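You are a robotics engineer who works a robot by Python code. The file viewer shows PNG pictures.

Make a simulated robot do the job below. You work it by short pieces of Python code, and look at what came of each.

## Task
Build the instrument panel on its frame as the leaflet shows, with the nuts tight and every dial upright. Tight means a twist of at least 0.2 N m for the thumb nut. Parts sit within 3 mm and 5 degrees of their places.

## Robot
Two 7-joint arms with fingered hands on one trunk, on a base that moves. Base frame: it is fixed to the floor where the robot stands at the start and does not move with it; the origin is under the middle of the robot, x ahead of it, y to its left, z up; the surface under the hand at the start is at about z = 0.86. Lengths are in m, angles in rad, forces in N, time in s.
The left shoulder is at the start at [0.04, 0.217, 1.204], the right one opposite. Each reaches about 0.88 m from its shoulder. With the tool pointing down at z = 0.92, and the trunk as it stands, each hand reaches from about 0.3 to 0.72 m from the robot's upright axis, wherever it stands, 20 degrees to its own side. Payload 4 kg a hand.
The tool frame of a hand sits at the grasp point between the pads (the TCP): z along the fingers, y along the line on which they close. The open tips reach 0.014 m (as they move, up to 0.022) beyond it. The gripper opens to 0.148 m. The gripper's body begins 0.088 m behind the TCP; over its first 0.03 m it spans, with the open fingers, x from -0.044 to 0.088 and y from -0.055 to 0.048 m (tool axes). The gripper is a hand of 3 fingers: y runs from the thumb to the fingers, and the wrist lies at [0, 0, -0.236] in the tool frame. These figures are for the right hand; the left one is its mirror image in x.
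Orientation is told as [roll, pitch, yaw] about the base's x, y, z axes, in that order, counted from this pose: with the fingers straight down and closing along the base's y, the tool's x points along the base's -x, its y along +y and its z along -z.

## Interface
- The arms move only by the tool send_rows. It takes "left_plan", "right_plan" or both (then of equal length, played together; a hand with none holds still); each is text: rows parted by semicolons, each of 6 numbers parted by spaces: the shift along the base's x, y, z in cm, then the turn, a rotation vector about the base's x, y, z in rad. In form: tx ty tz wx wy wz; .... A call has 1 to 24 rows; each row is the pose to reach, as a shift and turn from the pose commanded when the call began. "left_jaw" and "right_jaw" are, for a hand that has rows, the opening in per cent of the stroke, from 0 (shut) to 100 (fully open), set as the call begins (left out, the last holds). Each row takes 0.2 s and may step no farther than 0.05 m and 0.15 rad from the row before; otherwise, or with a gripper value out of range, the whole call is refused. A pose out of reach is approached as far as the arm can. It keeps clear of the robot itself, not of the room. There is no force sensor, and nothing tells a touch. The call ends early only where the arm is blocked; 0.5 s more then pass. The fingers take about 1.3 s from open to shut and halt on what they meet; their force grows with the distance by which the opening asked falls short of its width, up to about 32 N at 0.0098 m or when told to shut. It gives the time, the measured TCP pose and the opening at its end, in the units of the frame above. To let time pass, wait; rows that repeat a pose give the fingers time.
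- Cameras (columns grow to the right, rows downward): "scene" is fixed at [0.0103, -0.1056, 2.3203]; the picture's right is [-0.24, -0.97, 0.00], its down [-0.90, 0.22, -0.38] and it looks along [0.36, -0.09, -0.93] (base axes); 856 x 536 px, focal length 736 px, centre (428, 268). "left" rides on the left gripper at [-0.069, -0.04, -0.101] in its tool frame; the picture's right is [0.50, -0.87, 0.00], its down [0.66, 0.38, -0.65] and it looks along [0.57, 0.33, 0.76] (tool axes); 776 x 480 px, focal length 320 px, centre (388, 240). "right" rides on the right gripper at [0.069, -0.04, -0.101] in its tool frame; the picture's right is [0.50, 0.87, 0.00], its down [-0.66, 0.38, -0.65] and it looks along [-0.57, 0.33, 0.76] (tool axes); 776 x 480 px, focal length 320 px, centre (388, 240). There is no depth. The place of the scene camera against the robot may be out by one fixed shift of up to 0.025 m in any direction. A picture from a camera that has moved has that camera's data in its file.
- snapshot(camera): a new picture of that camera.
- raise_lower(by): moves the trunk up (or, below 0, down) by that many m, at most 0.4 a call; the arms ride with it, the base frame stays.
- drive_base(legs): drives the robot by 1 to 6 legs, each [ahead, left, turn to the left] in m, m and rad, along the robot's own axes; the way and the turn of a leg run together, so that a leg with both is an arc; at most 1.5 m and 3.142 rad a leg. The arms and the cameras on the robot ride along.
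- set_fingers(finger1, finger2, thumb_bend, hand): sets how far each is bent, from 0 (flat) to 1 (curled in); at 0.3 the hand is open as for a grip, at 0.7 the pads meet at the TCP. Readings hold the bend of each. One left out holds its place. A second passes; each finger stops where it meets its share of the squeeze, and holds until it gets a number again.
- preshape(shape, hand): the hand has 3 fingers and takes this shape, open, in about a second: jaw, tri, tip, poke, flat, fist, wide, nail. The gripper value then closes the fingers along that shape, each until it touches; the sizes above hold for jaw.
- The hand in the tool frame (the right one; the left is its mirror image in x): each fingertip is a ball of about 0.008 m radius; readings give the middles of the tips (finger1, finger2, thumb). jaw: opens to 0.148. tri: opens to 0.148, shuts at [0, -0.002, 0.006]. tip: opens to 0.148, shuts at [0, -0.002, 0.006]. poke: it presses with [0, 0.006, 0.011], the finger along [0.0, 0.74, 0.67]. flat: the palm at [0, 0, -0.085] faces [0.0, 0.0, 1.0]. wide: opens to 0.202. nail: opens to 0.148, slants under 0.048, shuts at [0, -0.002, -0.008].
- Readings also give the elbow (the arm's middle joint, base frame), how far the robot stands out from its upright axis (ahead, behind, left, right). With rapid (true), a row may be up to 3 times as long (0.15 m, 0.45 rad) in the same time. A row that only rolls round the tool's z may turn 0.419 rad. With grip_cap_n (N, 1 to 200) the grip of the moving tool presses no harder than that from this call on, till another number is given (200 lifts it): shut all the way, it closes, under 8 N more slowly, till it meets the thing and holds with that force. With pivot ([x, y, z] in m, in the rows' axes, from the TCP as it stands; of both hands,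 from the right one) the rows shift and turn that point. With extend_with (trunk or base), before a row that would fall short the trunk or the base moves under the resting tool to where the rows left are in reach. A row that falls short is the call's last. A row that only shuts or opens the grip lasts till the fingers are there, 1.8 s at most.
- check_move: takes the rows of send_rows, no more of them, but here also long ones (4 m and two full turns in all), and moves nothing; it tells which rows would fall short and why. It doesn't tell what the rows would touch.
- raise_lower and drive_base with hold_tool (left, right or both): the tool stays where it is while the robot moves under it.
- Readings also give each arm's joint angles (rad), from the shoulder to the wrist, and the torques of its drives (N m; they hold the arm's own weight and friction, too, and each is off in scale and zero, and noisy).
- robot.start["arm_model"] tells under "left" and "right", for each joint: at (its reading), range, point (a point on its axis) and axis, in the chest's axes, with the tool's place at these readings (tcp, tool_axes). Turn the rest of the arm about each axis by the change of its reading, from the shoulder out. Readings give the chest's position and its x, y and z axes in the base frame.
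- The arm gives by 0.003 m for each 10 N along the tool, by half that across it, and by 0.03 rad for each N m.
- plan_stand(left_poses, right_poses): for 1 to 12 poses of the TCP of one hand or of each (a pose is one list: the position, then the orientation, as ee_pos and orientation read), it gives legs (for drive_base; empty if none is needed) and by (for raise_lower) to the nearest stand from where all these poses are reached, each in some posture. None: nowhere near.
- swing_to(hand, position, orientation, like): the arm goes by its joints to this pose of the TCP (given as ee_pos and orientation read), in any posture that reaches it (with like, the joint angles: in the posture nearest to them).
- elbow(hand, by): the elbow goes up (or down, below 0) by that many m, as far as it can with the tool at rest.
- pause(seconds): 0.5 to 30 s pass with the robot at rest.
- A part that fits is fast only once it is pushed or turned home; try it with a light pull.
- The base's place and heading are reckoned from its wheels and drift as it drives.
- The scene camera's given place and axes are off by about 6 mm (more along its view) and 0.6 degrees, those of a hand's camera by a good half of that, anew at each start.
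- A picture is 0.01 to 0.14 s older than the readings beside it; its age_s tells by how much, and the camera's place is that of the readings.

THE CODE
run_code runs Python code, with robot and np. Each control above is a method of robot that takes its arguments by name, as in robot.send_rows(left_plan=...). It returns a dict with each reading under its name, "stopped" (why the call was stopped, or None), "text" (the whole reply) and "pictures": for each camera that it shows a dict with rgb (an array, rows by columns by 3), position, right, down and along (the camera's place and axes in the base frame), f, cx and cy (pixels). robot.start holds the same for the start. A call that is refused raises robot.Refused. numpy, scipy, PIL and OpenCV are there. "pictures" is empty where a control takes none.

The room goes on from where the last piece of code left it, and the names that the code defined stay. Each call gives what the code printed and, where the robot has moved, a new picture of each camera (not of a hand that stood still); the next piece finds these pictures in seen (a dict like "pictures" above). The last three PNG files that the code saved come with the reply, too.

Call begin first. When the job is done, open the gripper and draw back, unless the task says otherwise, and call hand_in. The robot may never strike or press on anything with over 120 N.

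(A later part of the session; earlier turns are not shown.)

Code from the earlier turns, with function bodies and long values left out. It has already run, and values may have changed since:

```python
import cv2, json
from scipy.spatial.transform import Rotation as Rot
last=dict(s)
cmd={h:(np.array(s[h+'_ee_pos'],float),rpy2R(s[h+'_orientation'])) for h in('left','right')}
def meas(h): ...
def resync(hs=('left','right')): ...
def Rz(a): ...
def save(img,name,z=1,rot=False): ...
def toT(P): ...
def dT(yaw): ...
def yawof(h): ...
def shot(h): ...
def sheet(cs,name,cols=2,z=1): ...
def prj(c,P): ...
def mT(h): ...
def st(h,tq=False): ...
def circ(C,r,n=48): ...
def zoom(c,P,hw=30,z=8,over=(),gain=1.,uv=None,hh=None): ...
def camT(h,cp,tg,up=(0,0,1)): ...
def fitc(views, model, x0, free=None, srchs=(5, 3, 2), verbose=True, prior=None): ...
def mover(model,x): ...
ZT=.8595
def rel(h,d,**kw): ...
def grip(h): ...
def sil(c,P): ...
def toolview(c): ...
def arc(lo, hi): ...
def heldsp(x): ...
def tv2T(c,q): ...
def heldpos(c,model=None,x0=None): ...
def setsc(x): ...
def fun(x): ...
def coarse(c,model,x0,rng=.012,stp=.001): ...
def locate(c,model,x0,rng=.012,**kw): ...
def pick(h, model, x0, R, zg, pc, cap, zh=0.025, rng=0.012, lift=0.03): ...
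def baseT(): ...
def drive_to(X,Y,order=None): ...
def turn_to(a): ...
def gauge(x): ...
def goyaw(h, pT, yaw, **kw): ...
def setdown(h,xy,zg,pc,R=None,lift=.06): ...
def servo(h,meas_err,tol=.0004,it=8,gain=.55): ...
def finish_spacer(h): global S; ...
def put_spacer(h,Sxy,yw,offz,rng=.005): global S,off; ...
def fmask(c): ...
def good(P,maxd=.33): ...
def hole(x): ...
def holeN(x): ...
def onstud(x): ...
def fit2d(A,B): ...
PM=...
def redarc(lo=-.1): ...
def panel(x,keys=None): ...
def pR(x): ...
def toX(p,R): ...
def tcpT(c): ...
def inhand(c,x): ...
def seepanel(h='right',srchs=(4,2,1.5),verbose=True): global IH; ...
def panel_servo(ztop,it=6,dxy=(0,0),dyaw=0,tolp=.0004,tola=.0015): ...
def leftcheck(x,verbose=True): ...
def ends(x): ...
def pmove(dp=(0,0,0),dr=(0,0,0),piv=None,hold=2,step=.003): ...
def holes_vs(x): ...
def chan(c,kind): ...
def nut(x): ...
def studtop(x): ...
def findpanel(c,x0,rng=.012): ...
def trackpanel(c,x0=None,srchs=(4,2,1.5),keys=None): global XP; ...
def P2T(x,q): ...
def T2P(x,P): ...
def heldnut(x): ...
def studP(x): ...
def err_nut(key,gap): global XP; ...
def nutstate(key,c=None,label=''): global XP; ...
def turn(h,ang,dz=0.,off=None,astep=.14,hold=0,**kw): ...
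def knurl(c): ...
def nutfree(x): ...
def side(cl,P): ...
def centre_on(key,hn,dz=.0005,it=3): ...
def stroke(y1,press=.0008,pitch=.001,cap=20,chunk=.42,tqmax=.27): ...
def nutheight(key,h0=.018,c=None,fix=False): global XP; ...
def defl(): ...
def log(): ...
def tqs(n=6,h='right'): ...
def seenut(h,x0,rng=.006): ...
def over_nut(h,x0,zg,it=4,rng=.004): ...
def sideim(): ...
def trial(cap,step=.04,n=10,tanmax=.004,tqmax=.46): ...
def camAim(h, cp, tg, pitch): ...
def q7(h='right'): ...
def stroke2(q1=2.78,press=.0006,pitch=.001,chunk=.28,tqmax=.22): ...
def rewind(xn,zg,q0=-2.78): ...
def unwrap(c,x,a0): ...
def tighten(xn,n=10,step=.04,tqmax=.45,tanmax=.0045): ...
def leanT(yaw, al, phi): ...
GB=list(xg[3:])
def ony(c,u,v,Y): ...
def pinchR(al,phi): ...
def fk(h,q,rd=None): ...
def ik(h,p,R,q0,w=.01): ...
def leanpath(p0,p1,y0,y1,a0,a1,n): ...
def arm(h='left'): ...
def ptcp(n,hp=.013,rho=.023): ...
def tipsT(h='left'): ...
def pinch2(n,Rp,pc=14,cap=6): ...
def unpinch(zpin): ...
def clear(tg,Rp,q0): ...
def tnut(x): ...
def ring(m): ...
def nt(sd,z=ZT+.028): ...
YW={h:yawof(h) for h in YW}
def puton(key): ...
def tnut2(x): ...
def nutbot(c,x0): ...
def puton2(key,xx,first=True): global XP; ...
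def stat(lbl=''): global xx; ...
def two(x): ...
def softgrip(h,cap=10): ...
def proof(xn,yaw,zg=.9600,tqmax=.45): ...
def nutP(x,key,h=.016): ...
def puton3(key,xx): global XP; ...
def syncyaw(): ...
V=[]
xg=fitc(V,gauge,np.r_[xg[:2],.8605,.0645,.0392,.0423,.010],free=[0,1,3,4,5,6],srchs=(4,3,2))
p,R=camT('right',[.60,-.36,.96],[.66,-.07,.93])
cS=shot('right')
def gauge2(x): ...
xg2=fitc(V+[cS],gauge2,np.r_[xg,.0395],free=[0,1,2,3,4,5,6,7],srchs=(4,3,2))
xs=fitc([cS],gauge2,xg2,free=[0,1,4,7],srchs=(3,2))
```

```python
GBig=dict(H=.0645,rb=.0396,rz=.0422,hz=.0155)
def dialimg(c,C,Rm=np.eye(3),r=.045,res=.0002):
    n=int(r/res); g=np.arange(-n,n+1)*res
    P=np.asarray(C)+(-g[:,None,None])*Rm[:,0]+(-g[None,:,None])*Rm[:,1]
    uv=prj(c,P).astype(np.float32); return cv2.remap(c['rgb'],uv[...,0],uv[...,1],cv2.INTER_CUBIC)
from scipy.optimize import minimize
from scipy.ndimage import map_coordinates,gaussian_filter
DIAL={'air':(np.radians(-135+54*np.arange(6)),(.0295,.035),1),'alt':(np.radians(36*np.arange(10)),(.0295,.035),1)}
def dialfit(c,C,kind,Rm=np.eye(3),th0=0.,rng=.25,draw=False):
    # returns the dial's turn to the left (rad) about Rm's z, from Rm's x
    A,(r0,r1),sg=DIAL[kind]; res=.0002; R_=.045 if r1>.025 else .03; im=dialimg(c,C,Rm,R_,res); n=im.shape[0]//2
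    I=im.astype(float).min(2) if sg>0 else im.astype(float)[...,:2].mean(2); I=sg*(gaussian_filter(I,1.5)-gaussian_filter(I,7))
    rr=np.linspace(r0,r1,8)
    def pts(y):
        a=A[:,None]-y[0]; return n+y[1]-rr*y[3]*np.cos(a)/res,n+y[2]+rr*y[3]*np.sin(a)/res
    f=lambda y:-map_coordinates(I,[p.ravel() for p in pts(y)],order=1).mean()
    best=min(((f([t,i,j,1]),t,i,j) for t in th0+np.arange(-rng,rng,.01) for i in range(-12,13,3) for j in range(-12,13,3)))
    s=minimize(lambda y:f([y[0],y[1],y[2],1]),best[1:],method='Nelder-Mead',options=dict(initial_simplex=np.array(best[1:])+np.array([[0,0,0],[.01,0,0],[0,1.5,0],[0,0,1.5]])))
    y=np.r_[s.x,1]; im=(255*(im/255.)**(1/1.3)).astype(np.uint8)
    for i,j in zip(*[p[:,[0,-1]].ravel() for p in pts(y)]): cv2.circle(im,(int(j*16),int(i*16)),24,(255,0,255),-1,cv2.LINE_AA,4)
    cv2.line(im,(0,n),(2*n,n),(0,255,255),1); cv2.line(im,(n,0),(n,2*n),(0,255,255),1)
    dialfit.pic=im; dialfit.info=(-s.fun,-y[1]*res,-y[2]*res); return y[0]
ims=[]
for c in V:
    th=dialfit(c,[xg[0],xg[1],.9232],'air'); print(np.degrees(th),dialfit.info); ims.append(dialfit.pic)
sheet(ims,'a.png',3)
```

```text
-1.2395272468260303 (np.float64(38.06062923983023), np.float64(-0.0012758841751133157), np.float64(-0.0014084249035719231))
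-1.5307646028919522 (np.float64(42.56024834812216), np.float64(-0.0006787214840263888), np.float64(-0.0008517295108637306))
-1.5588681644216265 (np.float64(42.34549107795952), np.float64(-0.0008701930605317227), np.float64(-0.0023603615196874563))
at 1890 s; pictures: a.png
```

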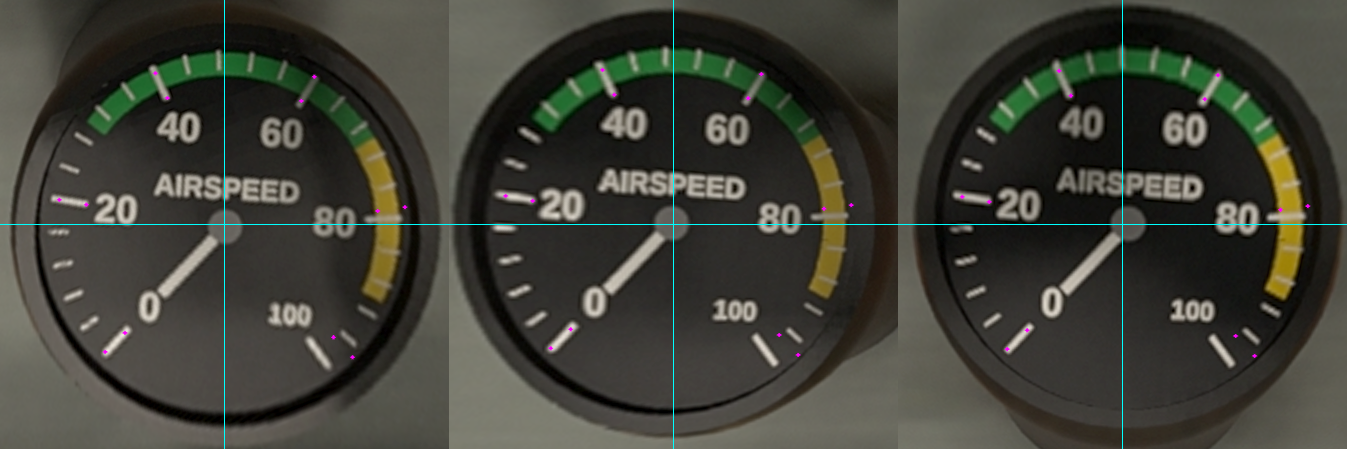

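```python
DIAL['air']=(np.radians(-140+56*np.arange(6)),(.0285,.0345),1)
for c in V:
    th=dialfit(c,[xg[0],xg[1],.9232],'air'); print(np.degrees(th),np.round(dialfit.info,4))
GB=[.0645,.0394,.0422,.012]
goyaw('right',[.654,-.11,.975],1.047,jaw=72,hold=1)
x,c0,c1,c2=pick('right',gauge,np.r_[xg[:2],.861,GB],dT(1.047),.9255,72,15,zh=.028,rng=.004,lift=.02)
rel('right',[0,0,.10],step=.02,hold=1); c=shot('right'); grip('right')
```

```text
-3.373919974958997 [62.7069 -0.0004 -0.0001]
-3.5592303265594554 [68.9179  0.0003  0.0004]
-3.506122768927919 [73.9407  0.0001 -0.0011]
fit [ 0.6538 -0.1106  0.861   0.0645  0.0394  0.0422  0.012 ] n 68 med 0.76 in 0.47
fit [ 0.6541 -0.1106  0.861   0.0645  0.0394  0.0422  0.012 ] n 68 med 0.68 in 0.53
fine [ 0.4032 -0.6329  1.1   ]
right w 0.079 bend [0.48, 0.49, 0.49] tips [[0.0421, 0.0255, 0.006], [-0.0409, 0.0241, 0.0057], [0.0002, -0.0472, 0.0062]]
right w 0.079 bend [0.48, 0.49, 0.49] tips [[0.0423, 0.0247, 0.0051], [-0.0414, 0.0227, 0.0058], [0.0002, -0.0472, 0.0062]]
right w 0.079 bend [0.48, 0.49, 0.49] tips [[0.0423, 0.0247, 0.0051], [-0.0414, 0.0227, 0.0058], [0.0002, -0.0472, 0.0062]]
at 1903 s; pictures: scene, right, pick.png
```

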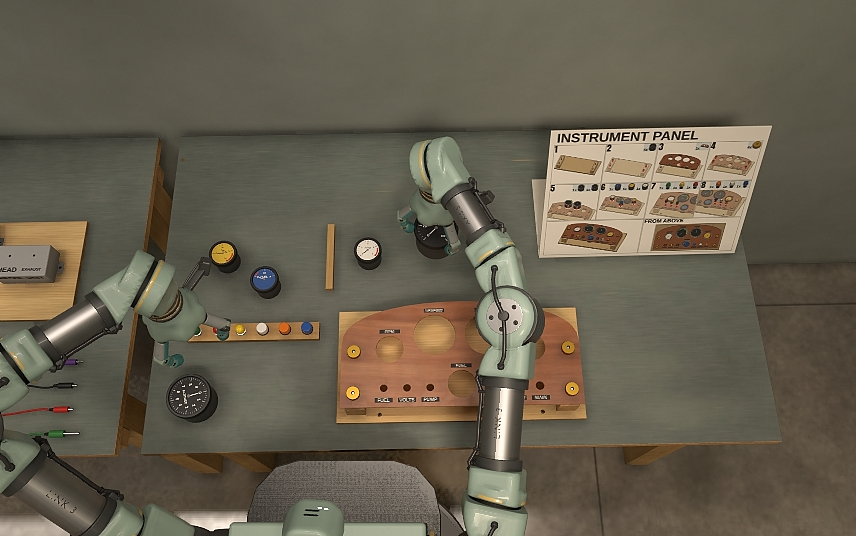

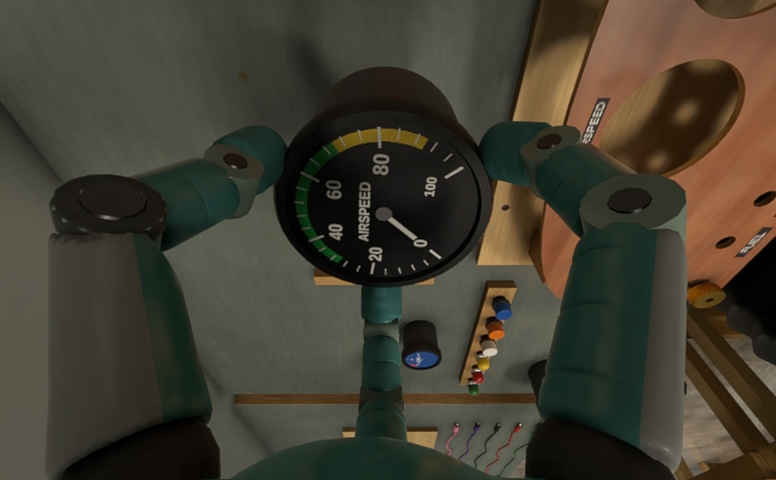

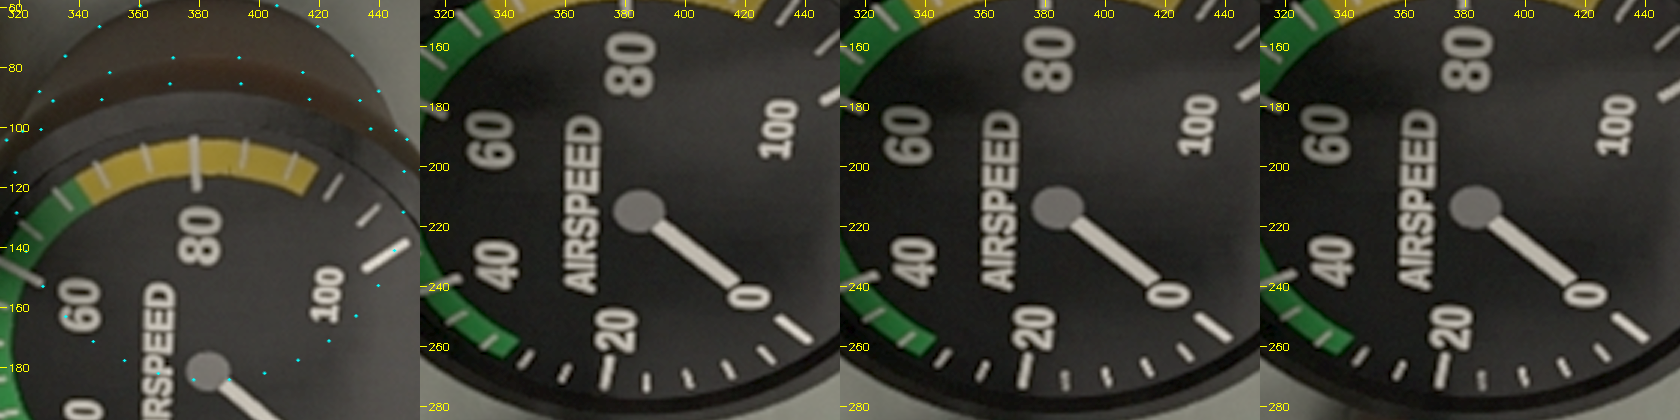

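```python
goyaw('right',[.471,-.107,1.035],1.047+.06,hold=2,step=.025); st('right'); c=shot('right')
XP0=np.array([0.3565,-0.1565,0.9419,0,0,0.005])
def held(x,G):
    # x: top centre (tool view), tilt
    Rm=Rot.from_rotvec([x[3],x[4],0]).as_matrix(); t=np.array(x[:3]); n=Rm[:,2]
    return [(t,G['rz'],'g',1,arc(-1.1,-.05),Rm),(t-(G['H']-.001)*n,G['rb'],'g',1,arc(.5,1.1),Rm)]+[(t-z*n,G['rb'],'g',1,sil,Rm) for z in(G['H']*.8,G['H']*.65)]
tv=toolview(c); xh=fitc([tv],lambda x:held(x,GBig),[0,0,0,0,0],free=[0,1,3,4],srchs=(6,4,3,2))
xh3=fitc([tv],lambda x:held(x,GBig),xh,srchs=(3,2))
im=zoom(c,None,380,1,mover(panel,XP0),uv=(388,240),gain=1.3,hh=240)
sheet([zoom(tv,xh[:3]-[0,0,.02],130,3,[ring(m) for m in held(xh,GBig)[:2]],gain=2),im],'a.png',2)
```

```text
right T [ 0.4719 -0.1088  1.0329] yaw 1.107 err mm [ 0.9 -1.8 -2.1] mrad [ 1. -2. -0.] w 0.079 q [1.934, 0.607, -1.728, 1.836, -1.873, 1.873, 1.054]
fit [-0.0052 -0.0022  0.      0.0522 -0.0744] n 51 med 0.20 in 0.69
fit [-0.0042 -0.0012 -0.0005  0.0357 -0.0598] n 51 med 0.20 in 0.78
at 1906 s; pictures: scene, right, a.png
```

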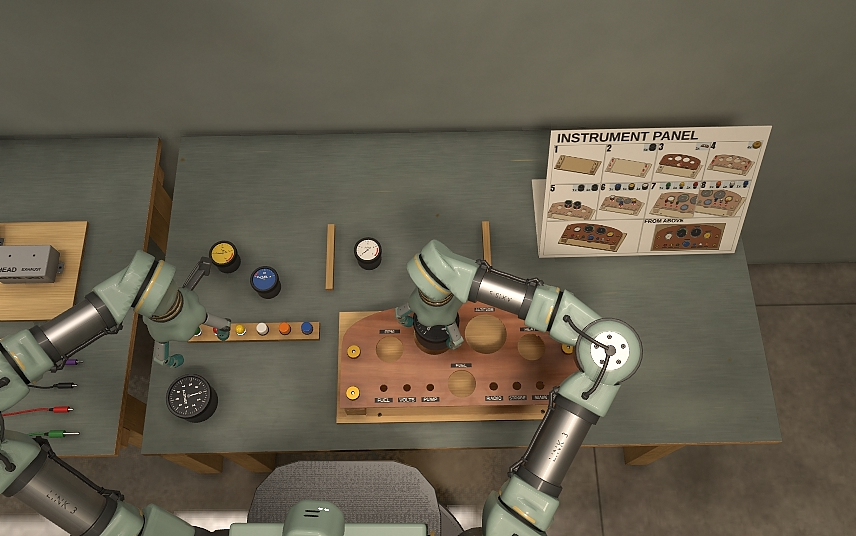

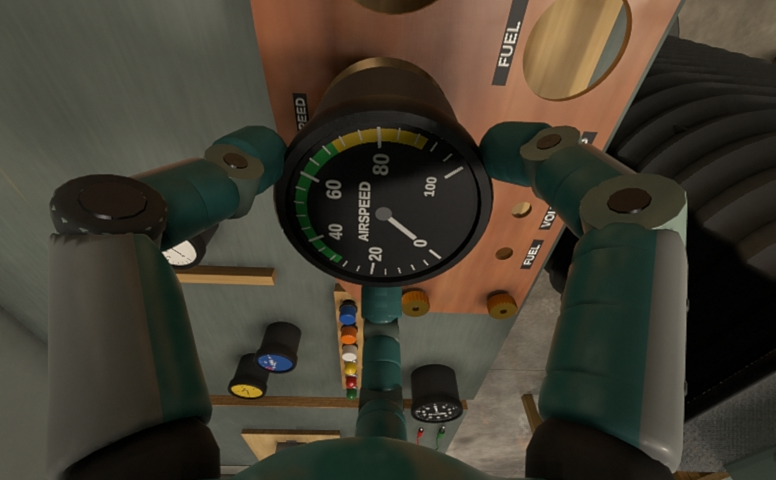

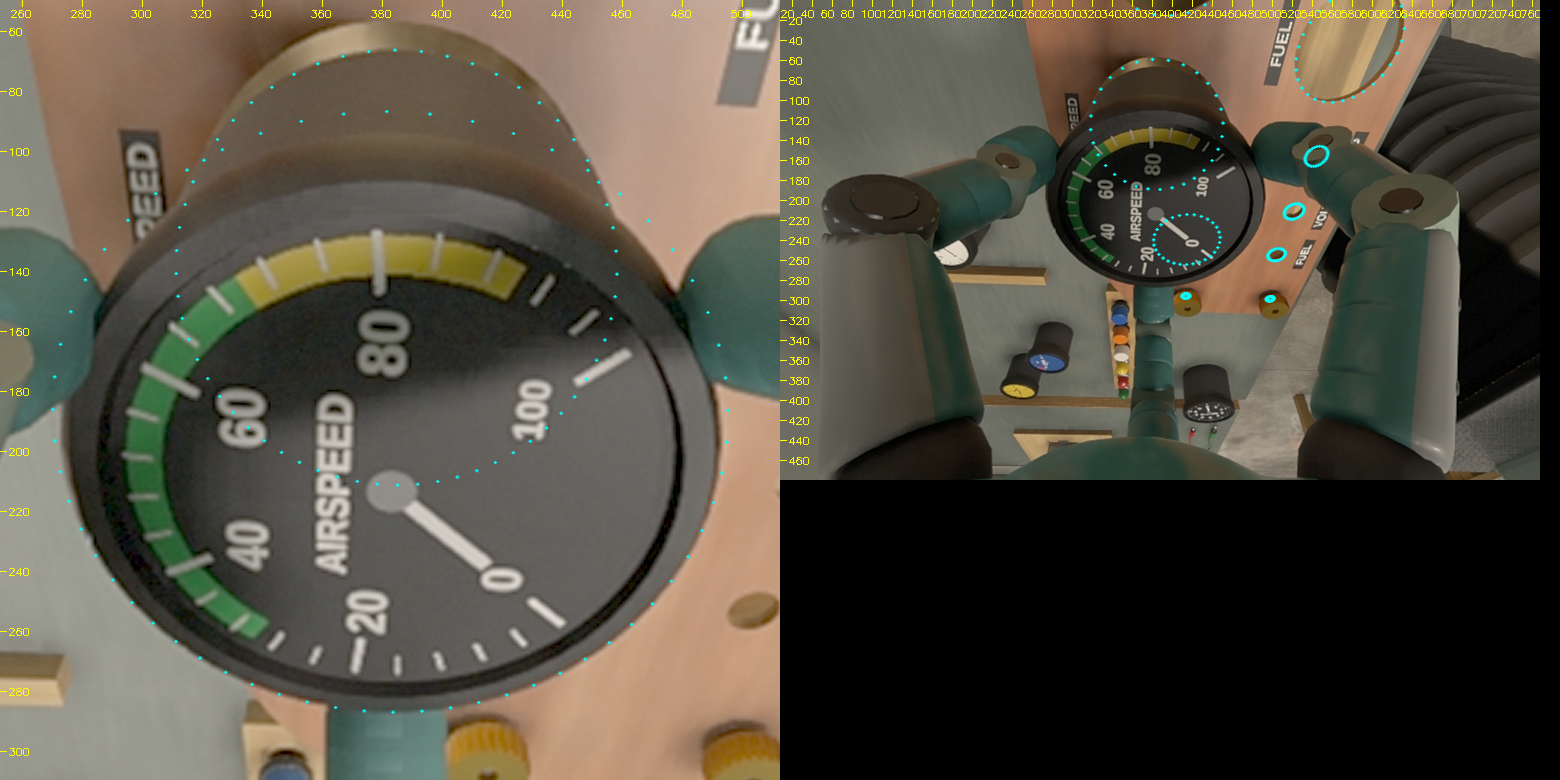

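```python
GBig['rz']=.0420
xh=fitc([tv],lambda x:held(x,GBig),[0,0,-.001,0,0],free=[0,1,2],srchs=(6,4,3,2))
def botm(G): return lambda x:[(np.array(x[:3]),G['rb'],'g',1,arc(.35,1.1))]
xb=fitc([tv],botm(GBig),xh[:3]-[0,0,GBig['H']-.001],free=[0,1],srchs=(3,2))
XP=fitc([c],lambda x:panel(x,['fuel','alt','l1','l2']),XP0,free=[0,1,2,5],srchs=(5,3,2))
print('air hole by panel',P2T(XP,[*PM['air'][:2],0]),'bottom',tv2T(c,xb))
def holem(key): return lambda x:[(np.array(x[:3]),PM[key][2],'rgb',0,arc(.72,1.1))]
xo=fitc([c],holem('air'),P2T(XP,[*PM['air'][:2],0]),free=[0,1],srchs=(3,2))
th=dialfit(c,tv2T(c,xh[:3]-[0,0,.002]),'air',Rz(XP[5])); print(np.degrees(th),dialfit.info)
sheet([zoom(c,None,90,5,mover(holem('air'),xo)+[circ(tv2T(c,xb),GBig['rb'])],uv=(384,95),gain=1.6,hh=50),dialfit.pic],'a.png',2)
```

```text
fit [-0.0008  0.0009 -0.0011  0.      0.    ] n 57 med 0.23 in 0.82
fit [-0.0007  0.0007 -0.0646] n 11 med 0.08 in 1.00
fit [ 0.3569 -0.1569  0.9407  0.      0.      0.0069] n 80 med 0.13 in 0.91
air hole by panel [ 0.4713 -0.1061  0.9407] bottom [ 0.4711 -0.109   0.9683]
fit [ 0.4716 -0.1067  0.9407] n 8 med 0.03 in 1.00
-1.0965445855667002 (np.float64(54.110627949121955), np.float64(0.000455492192646118), np.float64(3.657915289949363e-05))
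at 1906 s; pictures: a.png
```

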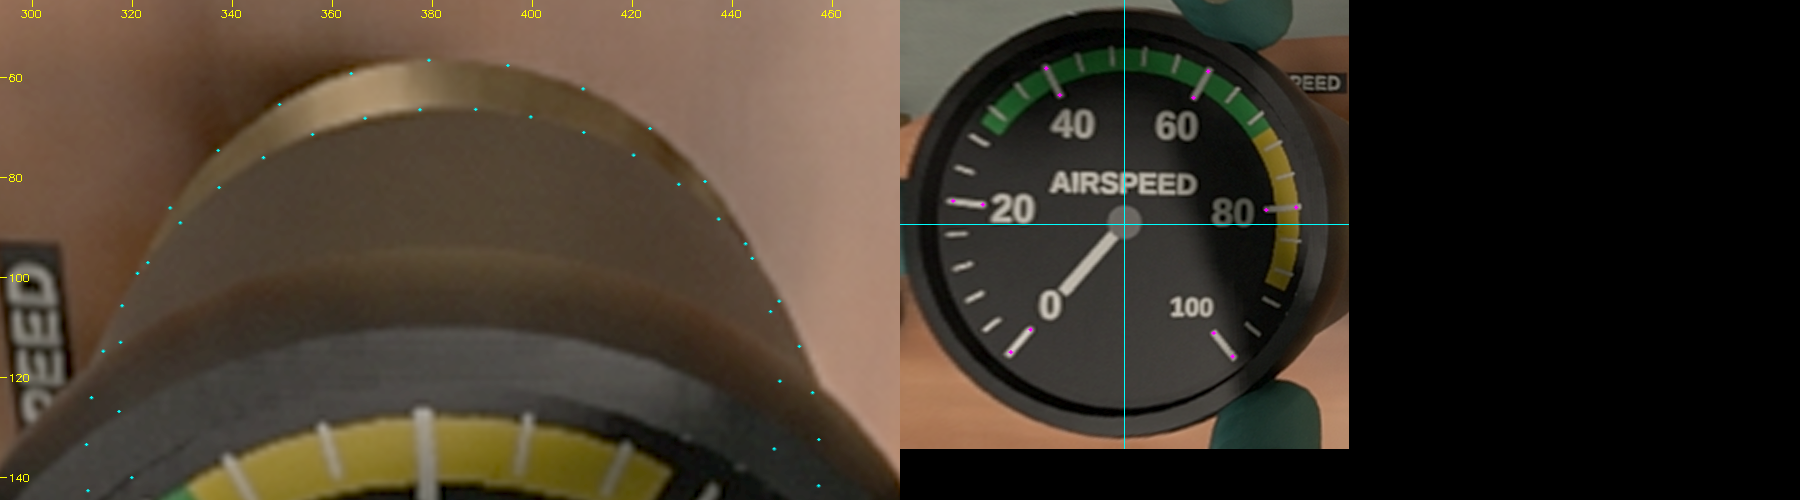

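```python
def geterr(c,key,G,xb,keys,gap,direct=True):
    global XP
    XP=fitc([c],lambda x:panel(x,keys),XP,free=[0,1,2,5],srchs=(4,2,1.5),verbose=False); pi_=fitc.info
    ho=P2T(XP,[*PM[key][:2],0]); B=tv2T(c,xb); hd=ho
    if direct:
        hd=fitc([c],holem(key),ho,free=[0,1],srchs=(2,1.5),verbose=False)
    geterr.v=(ho,hd,B,pi_); return (ho+hd)/2+[0,0,gap]-B
turn('right',-th)
KE=['fuel','alt','l1','l2']
def errf(key,G,xb,keys,gap,direct=True):
    def f(c):
        e=geterr(c,key,G,xb,keys,gap,direct); ho,hd,B,pi_=geterr.v; print('   hole',np.round(ho,4),'direct-panel',np.round((hd-ho)[:2]*1e3,1),np.round(pi_,2)); return e
    return f
c,e=servo('right',errf('air',GBig,xb,KE,.008),it=6)
th=dialfit(c,tv2T(c,xh[:3]-[0,0,.002]),'air',Rz(XP[5])); print(np.degrees(th))
ho,hd,B,_=geterr.v
save(zoom(c,None,90,8,[circ(hd,PM['air'][2]),circ(B,GBig['rb'])],uv=(384,95),gain=1.6,hh=50),'a.png')
```

```text
hole [ 0.4718 -0.1053  0.9416] direct-panel [ 0.3 -0.6] [81.    0.13  0.93]
  err mm [  1.07   2.22 -20.47] z 1.0346
   hole [ 0.4714 -0.1059  0.9411] direct-panel [ 0.3 -0.6] [79.    0.14  0.95]
  err mm [-1.05  0.87 -3.2 ] z 1.0169
   hole [ 0.4724 -0.1055  0.9418] direct-panel [ 0.2 -0.6] [80.    0.12  0.92]
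  err mm [ 0.05  0.37 -1.48] z 1.0158
-0.6504723812925822
at 1908 s; pictures: scene, right, a.png
```

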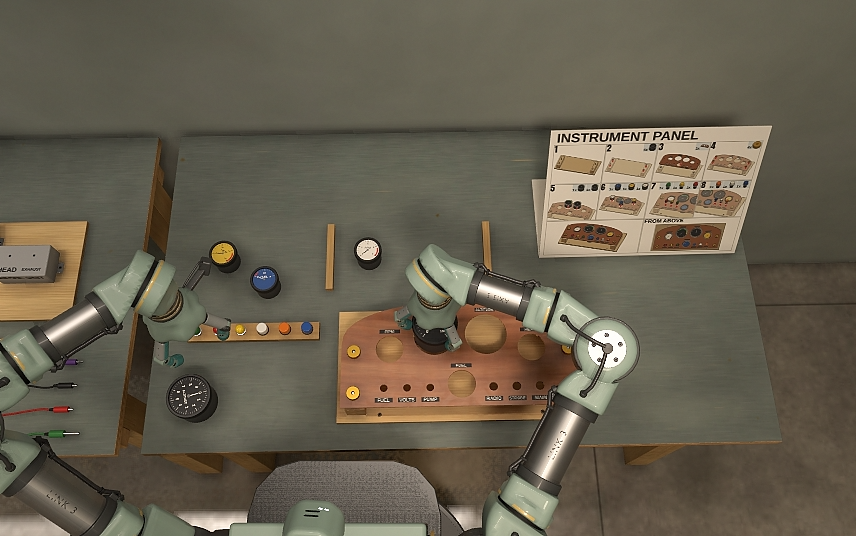

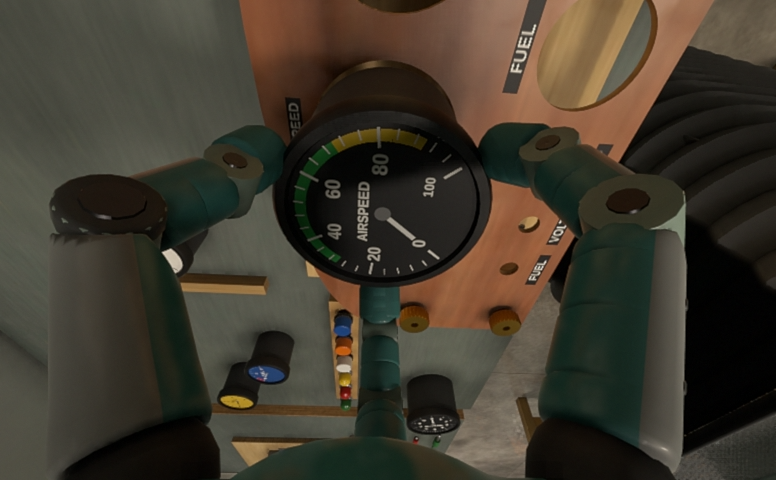

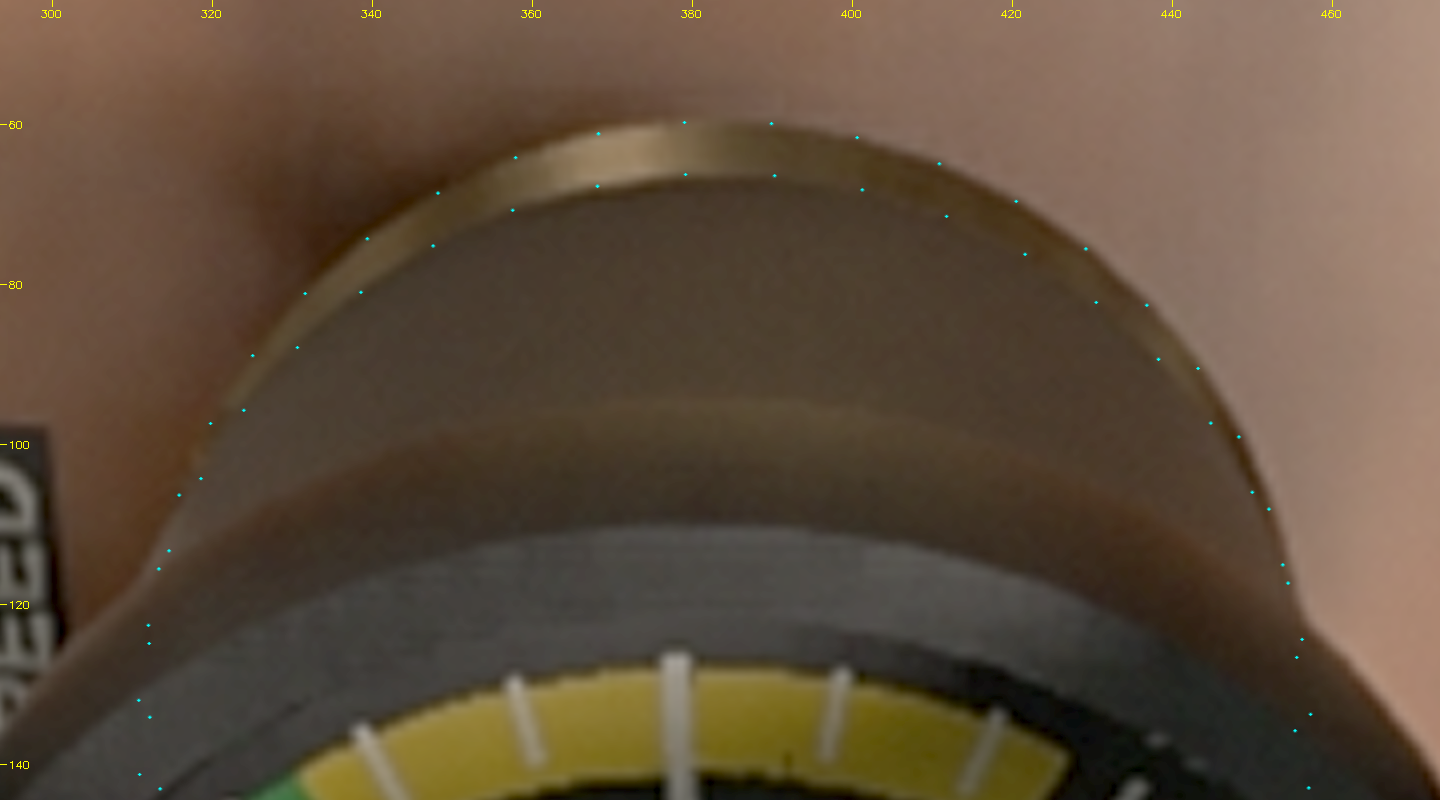

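```python
def hub(c,kind,xh):
    tv=toolview(c); th=dialfit(tv,xh[:3]-[0,0,.002],kind,th0=hub.th,rng=.03); return np.array([*dialfit.info[1:],th])
def sethub(c,kind,xh,th_world):
    # dial angle in the tool view
    p0=tv2T(c,np.zeros(3)); ex=tv2T(c,np.array([1.,0,0]))-p0; hub.th=th_world+XP[5]-np.arctan2(ex[1],ex[0]); h=hub(c,kind,xh); hub.th=h[2]; return h
def errg(key,G,keys,gap):
    def f(c):
        global xb
        if gap>.001: xb=fitc([toolview(c)],botm(G),xb,free=[0,1],srchs=(2,1.5),verbose=False)
        return geterr(c,key,G,xb,keys,gap,gap>.003)+(np.zeros(3) if gap>.003 else errg.off)
    return f
errg.off=np.r_[(hd-ho)[:2]/2,0]
h0=sethub(c,'air',xh,th); print(h0)
c,e=servo('right',errg('air',GBig,KE,.003),it=6)
h0=hub(c,'air',xh); ez0=(meas('right')[0]-cmd['right'][0])[2]
for i in range(6):
    rel('right',np.r_[e[:2]*.5,-.0018],hold=1); c=shot('right'); e=errg('air',GBig,KE,0)(c); h=hub(c,'air',xh); ez=(meas('right')[0]-cmd['right'][0])[2]
    print('e',np.round(e*1e3,1),'hub',np.round((h-h0)*1e3,1),'ez %.1f'%(ez*1e3),'tipz',np.round(defl()[2]*1e3,1))
    if np.linalg.norm((h-h0)[:2])>.001 or ez>.002: break
save(zoom(c,None,130,4,uv=(384,160),gain=1.6),'a.png')
```

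```text
[ 0.0005 -0.0007 -1.128 ]
  err mm [-0.29  0.26 -6.5 ] z 1.0158
  err mm [ 1.02 -0.13 -1.72] z 1.0091
  err mm [-0.28  0.51  0.38] z 1.0081
  err mm [-0.39  0.7   0.43] z 1.0080
  err mm [ 0.14  0.4  -0.44] z 1.0104
  err mm [ 0.03  0.19 -0.7 ] z 1.0105
e [ 0.7 -0.3 -1.8] hub [ 0.  -0.   0.1] ez -1.1 tipz [5.  6.2 6.2]
e [-0.1 -0.7  0.2] hub [ 0.  -0.   0.1] ez -0.2 tipz [5.  6.2 6.2]
e [0.2 0.  0.6] hub [ 0.1  0.  -6. ] ez -0.5 tipz [6.4 5.9 6.2]
e [ 0.  -0.2  3. ] hub [ 0.1  0.  -6.3] ez 1.4 tipz [6.4 5.7 6.2]
e [0.4 0.  5.5] hub [-0.4 -0.   0.5] ez -0.4 tipz [5.5 6.  6.1]
e [ 0.6 -0.3  7.4] hub [-0.6 -0.3  5.1] ez -1.5 tipz [6.  5.8 4.5]
at 1915 s; pictures: scene, right, a.png
```

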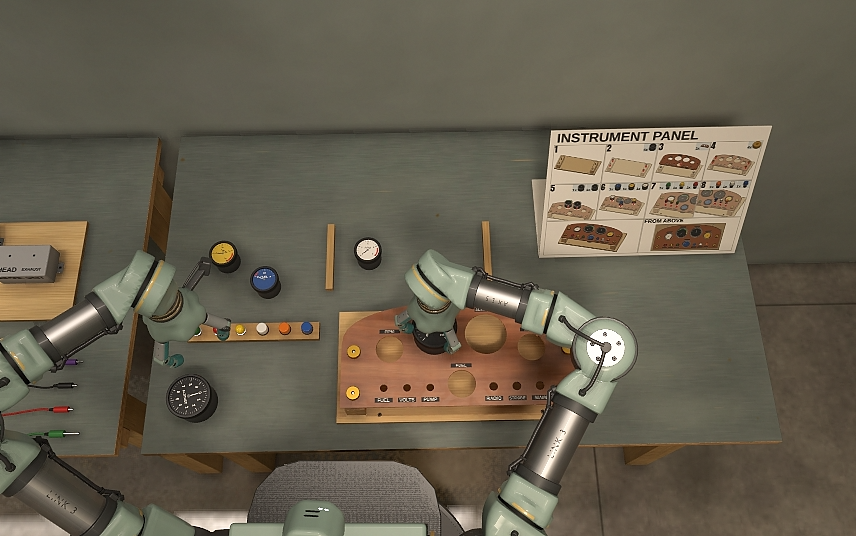

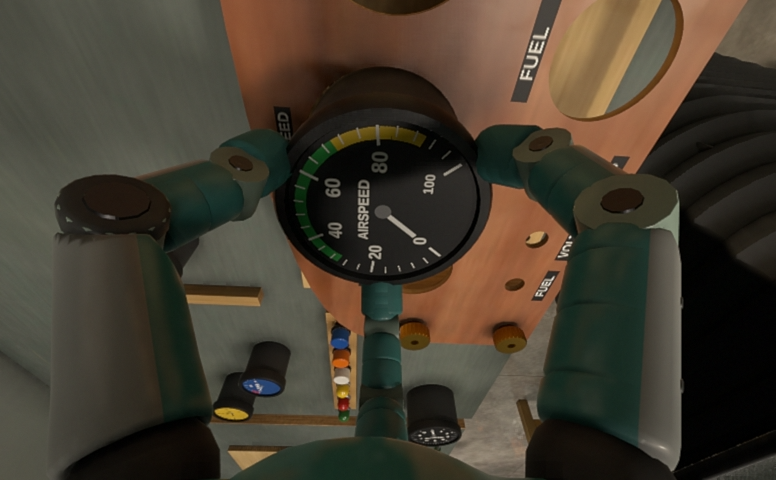

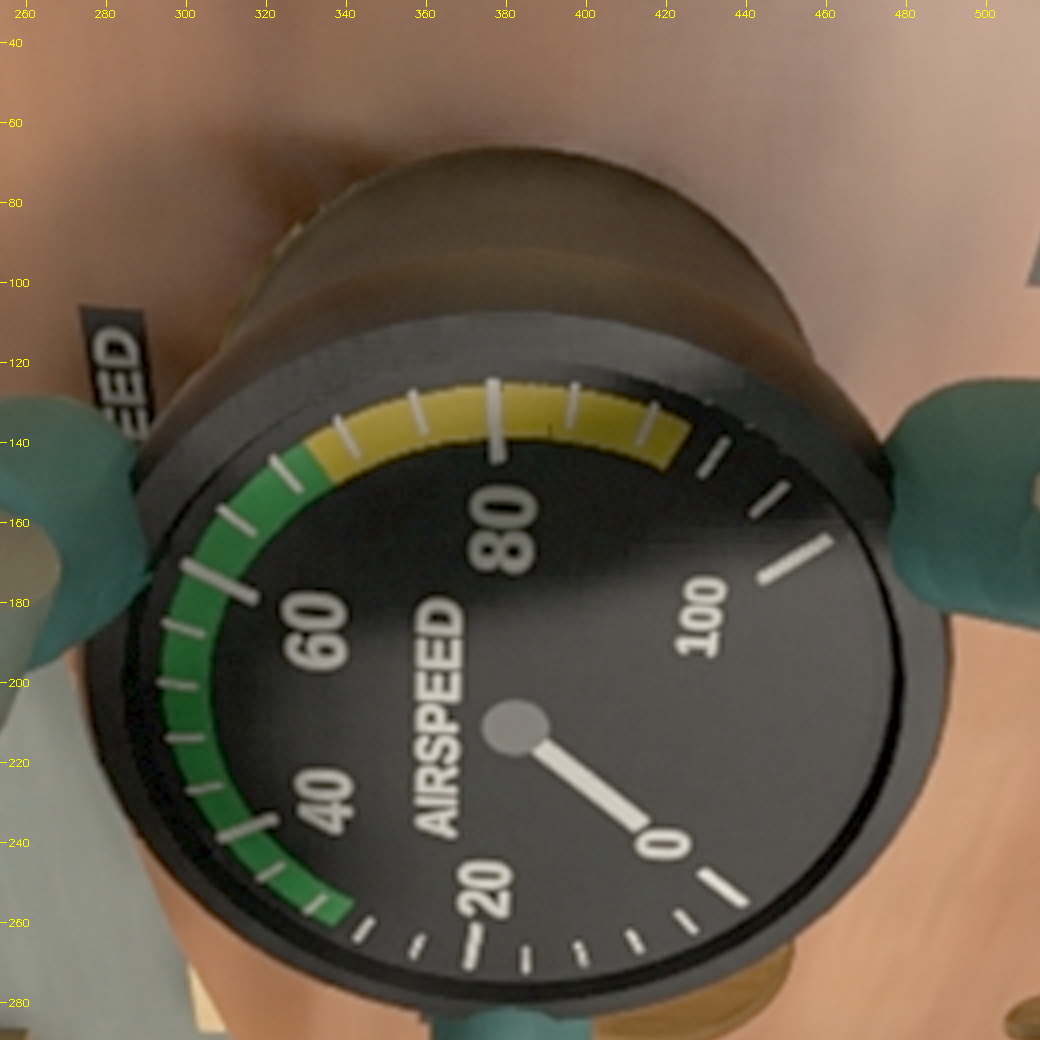

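```python
log()
def lower(kind,key,G,keys,ztarget,step=.004,lim=.0012):
    global c,e
    h0=hub(shot('right'),kind,xh); e=np.zeros(3)
    while mT('right')[0][2]>ztarget+.0008:
        dz=max(-step,ztarget-mT('right')[0][2]); rel('right',np.r_[np.clip(e[:2]*.4,-.0005,.0005),dz],step=.002,hold=1); c=shot('right'); e=errg(key,G,keys,0)(c); h=hub(c,kind,xh); ez=(meas('right')[0]-cmd['right'][0])[2]
        print('z %.4f'%mT('right')[0][2],'e',np.round(e*1e3,1),'hub',np.round((h-h0)*1e3,1),'ez %.1f'%(ez*1e3),'w',last['right_width'],'rad',np.round(defl()[0]*1e3,1),'tipz',np.round(defl()[2]*1e3,1))
        if np.linalg.norm((h-h0)[:2])>lim or ez>.0028: return False
    return True
lower('air','air',GBig,KE,.966)
th=dialfit(c,tv2T(c,xh[:3]-[0,0,.002]),'air',Rz(XP[5])); print(np.degrees(th))
save(zoom(c,None,130,4,uv=(384,160),gain=1.6),'a.png')
```

```text
yaw 1.13 tq7 0.03 w 0.0744 rad [46.1 44.  44.8] tan [-0.  -0.2 -0.9] z [6.  5.8 4.5] err [-1.4 -0.4 -1.5] yawerr -0.001
z 0.9942 e [ 0.  -0.8 11.3] hub [-0.2 -0.5 -6.4] ez -0.6 w 0.073 rad [45.8 43.5 44.8] tipz [6.5 5.7 4.5]
z 0.9900 e [ 0.7  0.5 15.4] hub [ -0.2  -0.8 -11.4] ez -0.8 w 0.073 rad [45.8 43.1 44.8] tipz [6.5 5.9 4.5]
z 0.9897 e [ 0.2  0.1 18.4] hub [-0.6 -0.9 -5.6] ez 2.9 w 0.0733 rad [45.8 43.1 44.8] tipz [6.5 5.9 4.5]
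0.02237748364686729
at 1917 s; pictures: scene, right, a.png
```

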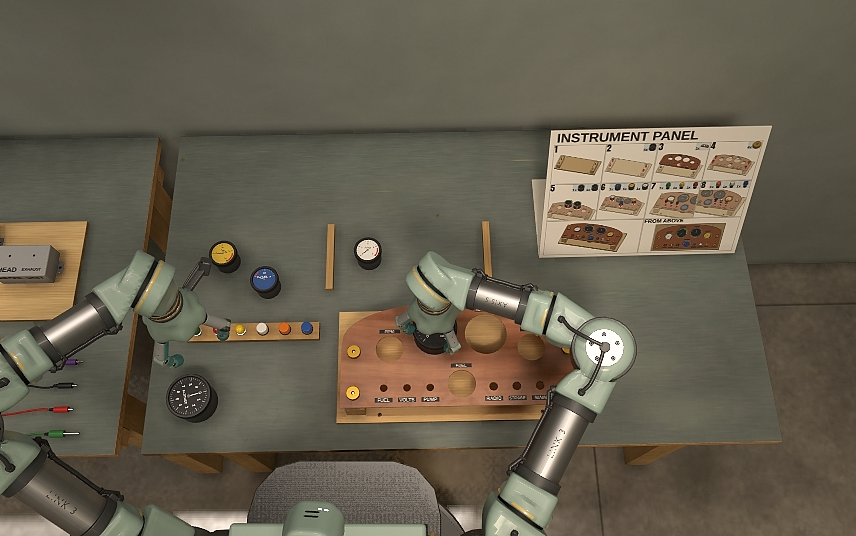

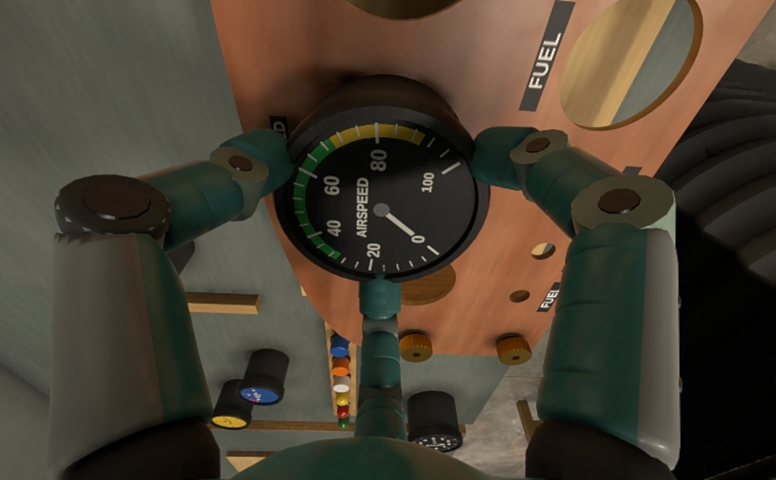

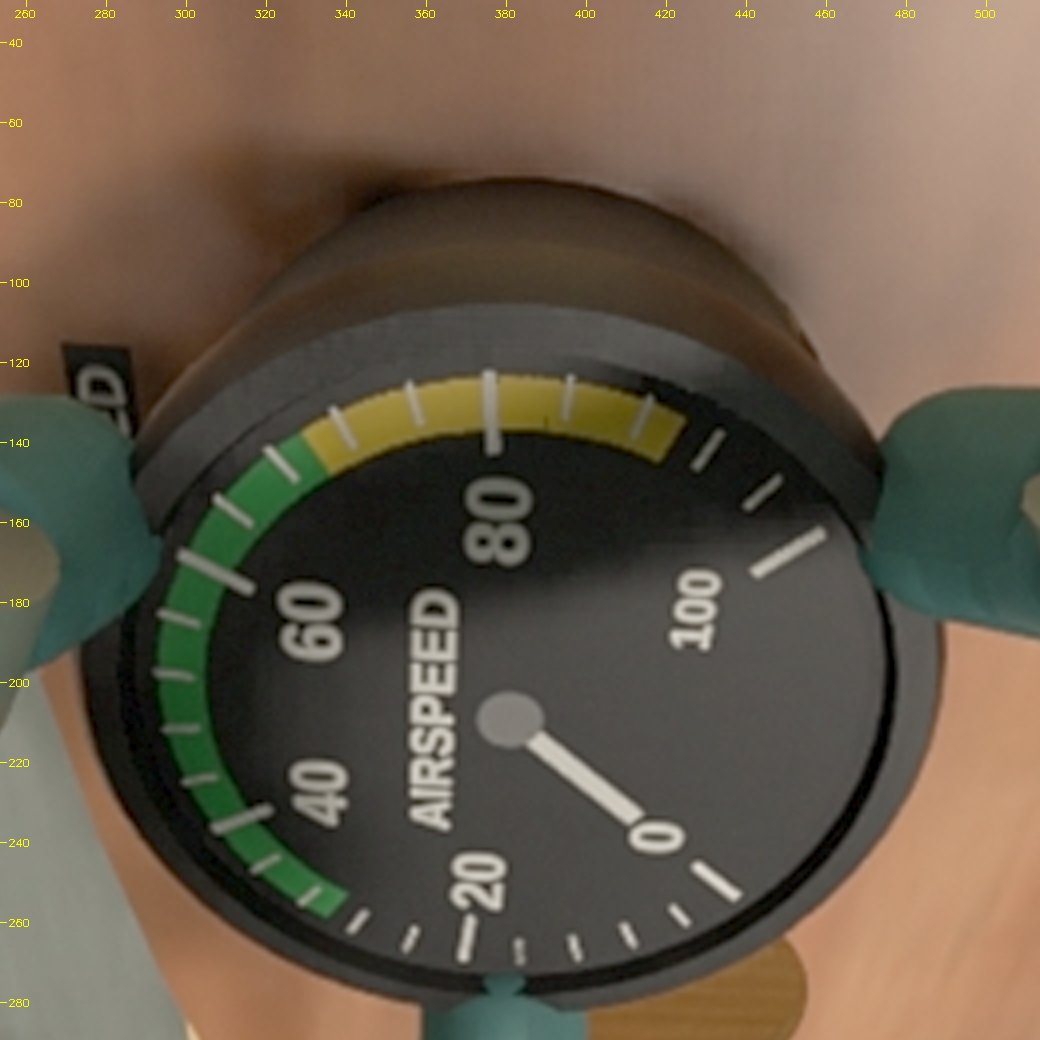

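```python
def lower(kind,key,G,keys,depth,step=.005,lim=.0025):
    global c,e
    c=shot('right'); h0=hub(c,kind,xh); e=errg(key,G,keys,0)(c); n=0
    while e[2]<depth-.0007 and n<14:
        n+=1; dz=-min(step,depth-e[2]); e0=e[2]; rel('right',np.r_[np.clip(e[:2]*.4,-.0005,.0005),dz],step=.0025,hold=1); c=shot('right'); e=errg(key,G,keys,0)(c); h=hub(c,kind,xh); ez=(meas('right')[0]-cmd['right'][0])[2]
        print('z %.4f'%mT('right')[0][2],'e',np.round(e*1e3,1),'hub',np.round((h-h0)*1e3,1),'ez %.1f'%(ez*1e3),'w',last['right_width'],'rad',np.round(defl()[0]*1e3,1),'tipz',np.round(defl()[2]*1e3,1))
        if np.linalg.norm((h-h0)[:2])>lim or ez>.0045: return False
    return True
lower('air','air',GBig,KE,.043)
th=dialfit(c,tv2T(c,xh[:3]-[0,0,.002]),'air',Rz(XP[5])); print(np.degrees(th))
save(zoom(c,None,130,4,uv=(384,160),gain=1.6),'a.png')
```

```text
z 0.9815 e [ 0.7  0.1 24.6] hub [-0.  -0.3 -0.6] ez -0.3 w 0.0734 rad [45.8 43.1 44.8] tipz [6.5 5.9 4.5]
z 0.9772 e [ 0.6 -0.1 29.4] hub [-0.  -0.3 -0.8] ez 0.4 w 0.0735 rad [45.8 43.1 44.8] tipz [6.5 5.9 4.5]
z 0.9732 e [ 0.7 -0.3 34. ] hub [-0.2 -0.5  2.1] ez 1.4 w 0.0735 rad [44.4 43.1 45.2] tipz [6.1 5.9 5.5]
z 0.9677 e [ 0.8 -0.5 39.6] hub [-0.2 -0.5  0.2] ez 0.9 w 0.0735 rad [44.4 43.1 45.2] tipz [6.1 5.9 5.5]
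z 0.9640 e [ 0.8 -0.6 42.3] hub [-0.2 -0.5  0.3] ez 0.7 w 0.0735 rad [44.4 43.1 45.2] tipz [6.1 5.9 5.5]
-0.019511624252713553
at 1922 s; pictures: scene, right, a.png
```

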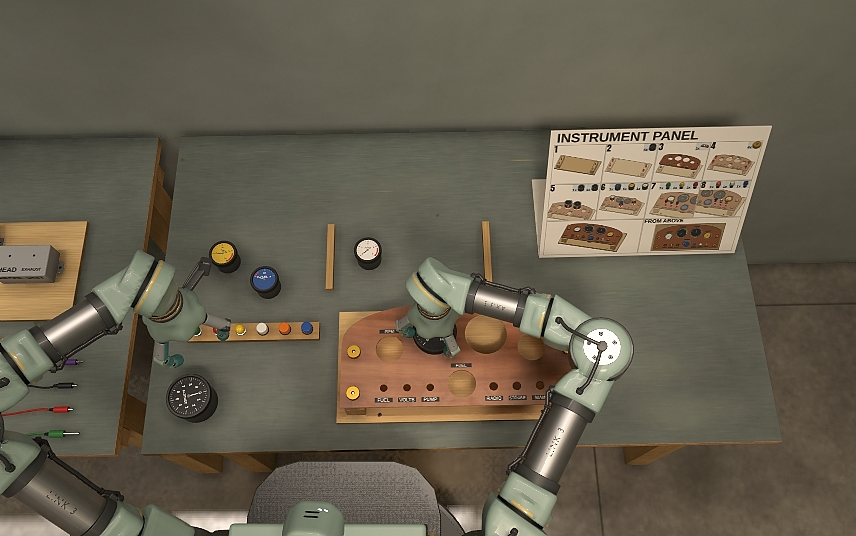

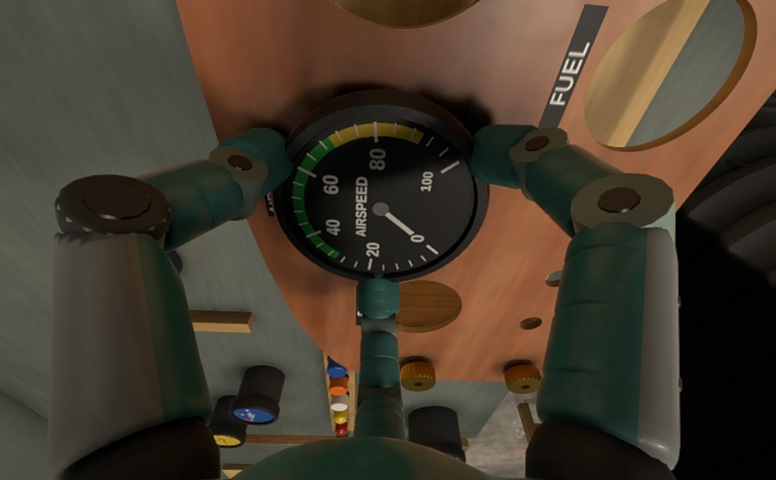

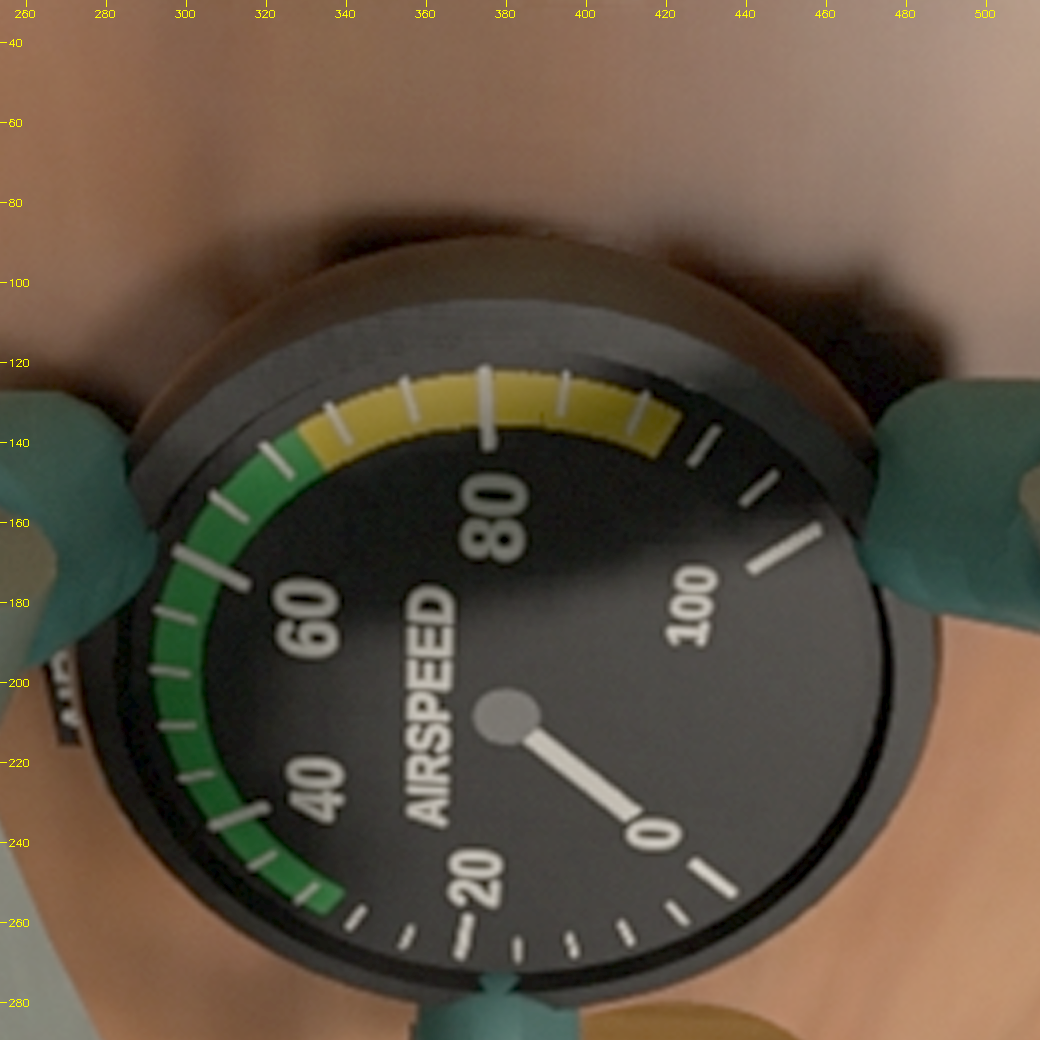

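```python
h0=hub(c,'air',xh)
for i in range(6):
    rel('right',[0,0,-.0012],hold=1); c=shot('right'); e=errg('air',GBig,KE,0)(c); h=hub(c,'air',xh); ez=(meas('right')[0]-cmd['right'][0])[2]
    print('z %.4f'%mT('right')[0][2],'e',np.round(e*1e3,1),'hub',np.round((h-h0)*1e3,1),'ez %.1f'%(ez*1e3),'w',last['right_width'],'tipz',np.round(defl()[2]*1e3,1),last['right_joint torques'])
    if np.linalg.norm((h-h0)[:2])>.0012 or ez>.003: break
save(zoom(c,None,130,4,uv=(384,160),gain=1.6),'a.png')
```

```text
z 0.9634 e [ 0.6 -0.6 43.5] hub [ 0.   0.  -0.5] ez 1.3 w 0.0735 tipz [6.1 5.9 5.5] [14.29, -0.09, 7.45, -0.85, -0.76, -0.54, 0.1]
z 0.9609 e [ 0.6 -0.6 44.9] hub [-0.  -0.   0.1] ez -0.0 w 0.0735 tipz [6.1 5.9 5.5] [14.25, -0.15, 7.46, -0.97, -0.73, -0.54, 0.09]
z 0.9595 e [ 0.6 -0.6 46.5] hub [-0.  -0.   0.1] ez -0.2 w 0.0735 tipz [6.1 5.9 5.5] [14.37, -0.25, 7.48, -0.81, -0.71, -0.5, 0.07]
z 0.9590 e [ 0.6 -0.6 47.1] hub [-0.  -0.  -1.5] ez 0.5 w 0.073 tipz [6.1 5.6 5.5] [14.22, -0.3, 7.47, -0.84, -0.71, -0.53, 0.07]
z 0.9578 e [ 0.7 -0.6 48.7] hub [-0.  -0.  -1.5] ez 0.5 w 0.073 tipz [6.1 5.6 5.5] [14.36, -0.26, 7.39, -0.73, -0.74, -0.56, 0.1]
z 0.9566 e [-1.2 -0.4 49.8] hub [-1.1  0.6 -7.8] ez 0.5 w 0.0713 tipz [6.  6.1 6.1] [12.56, -1.25, 6.11, 0.5, 0.27, -0.07, -0.02]
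at 1926 s; pictures: scene, right, a.png
```

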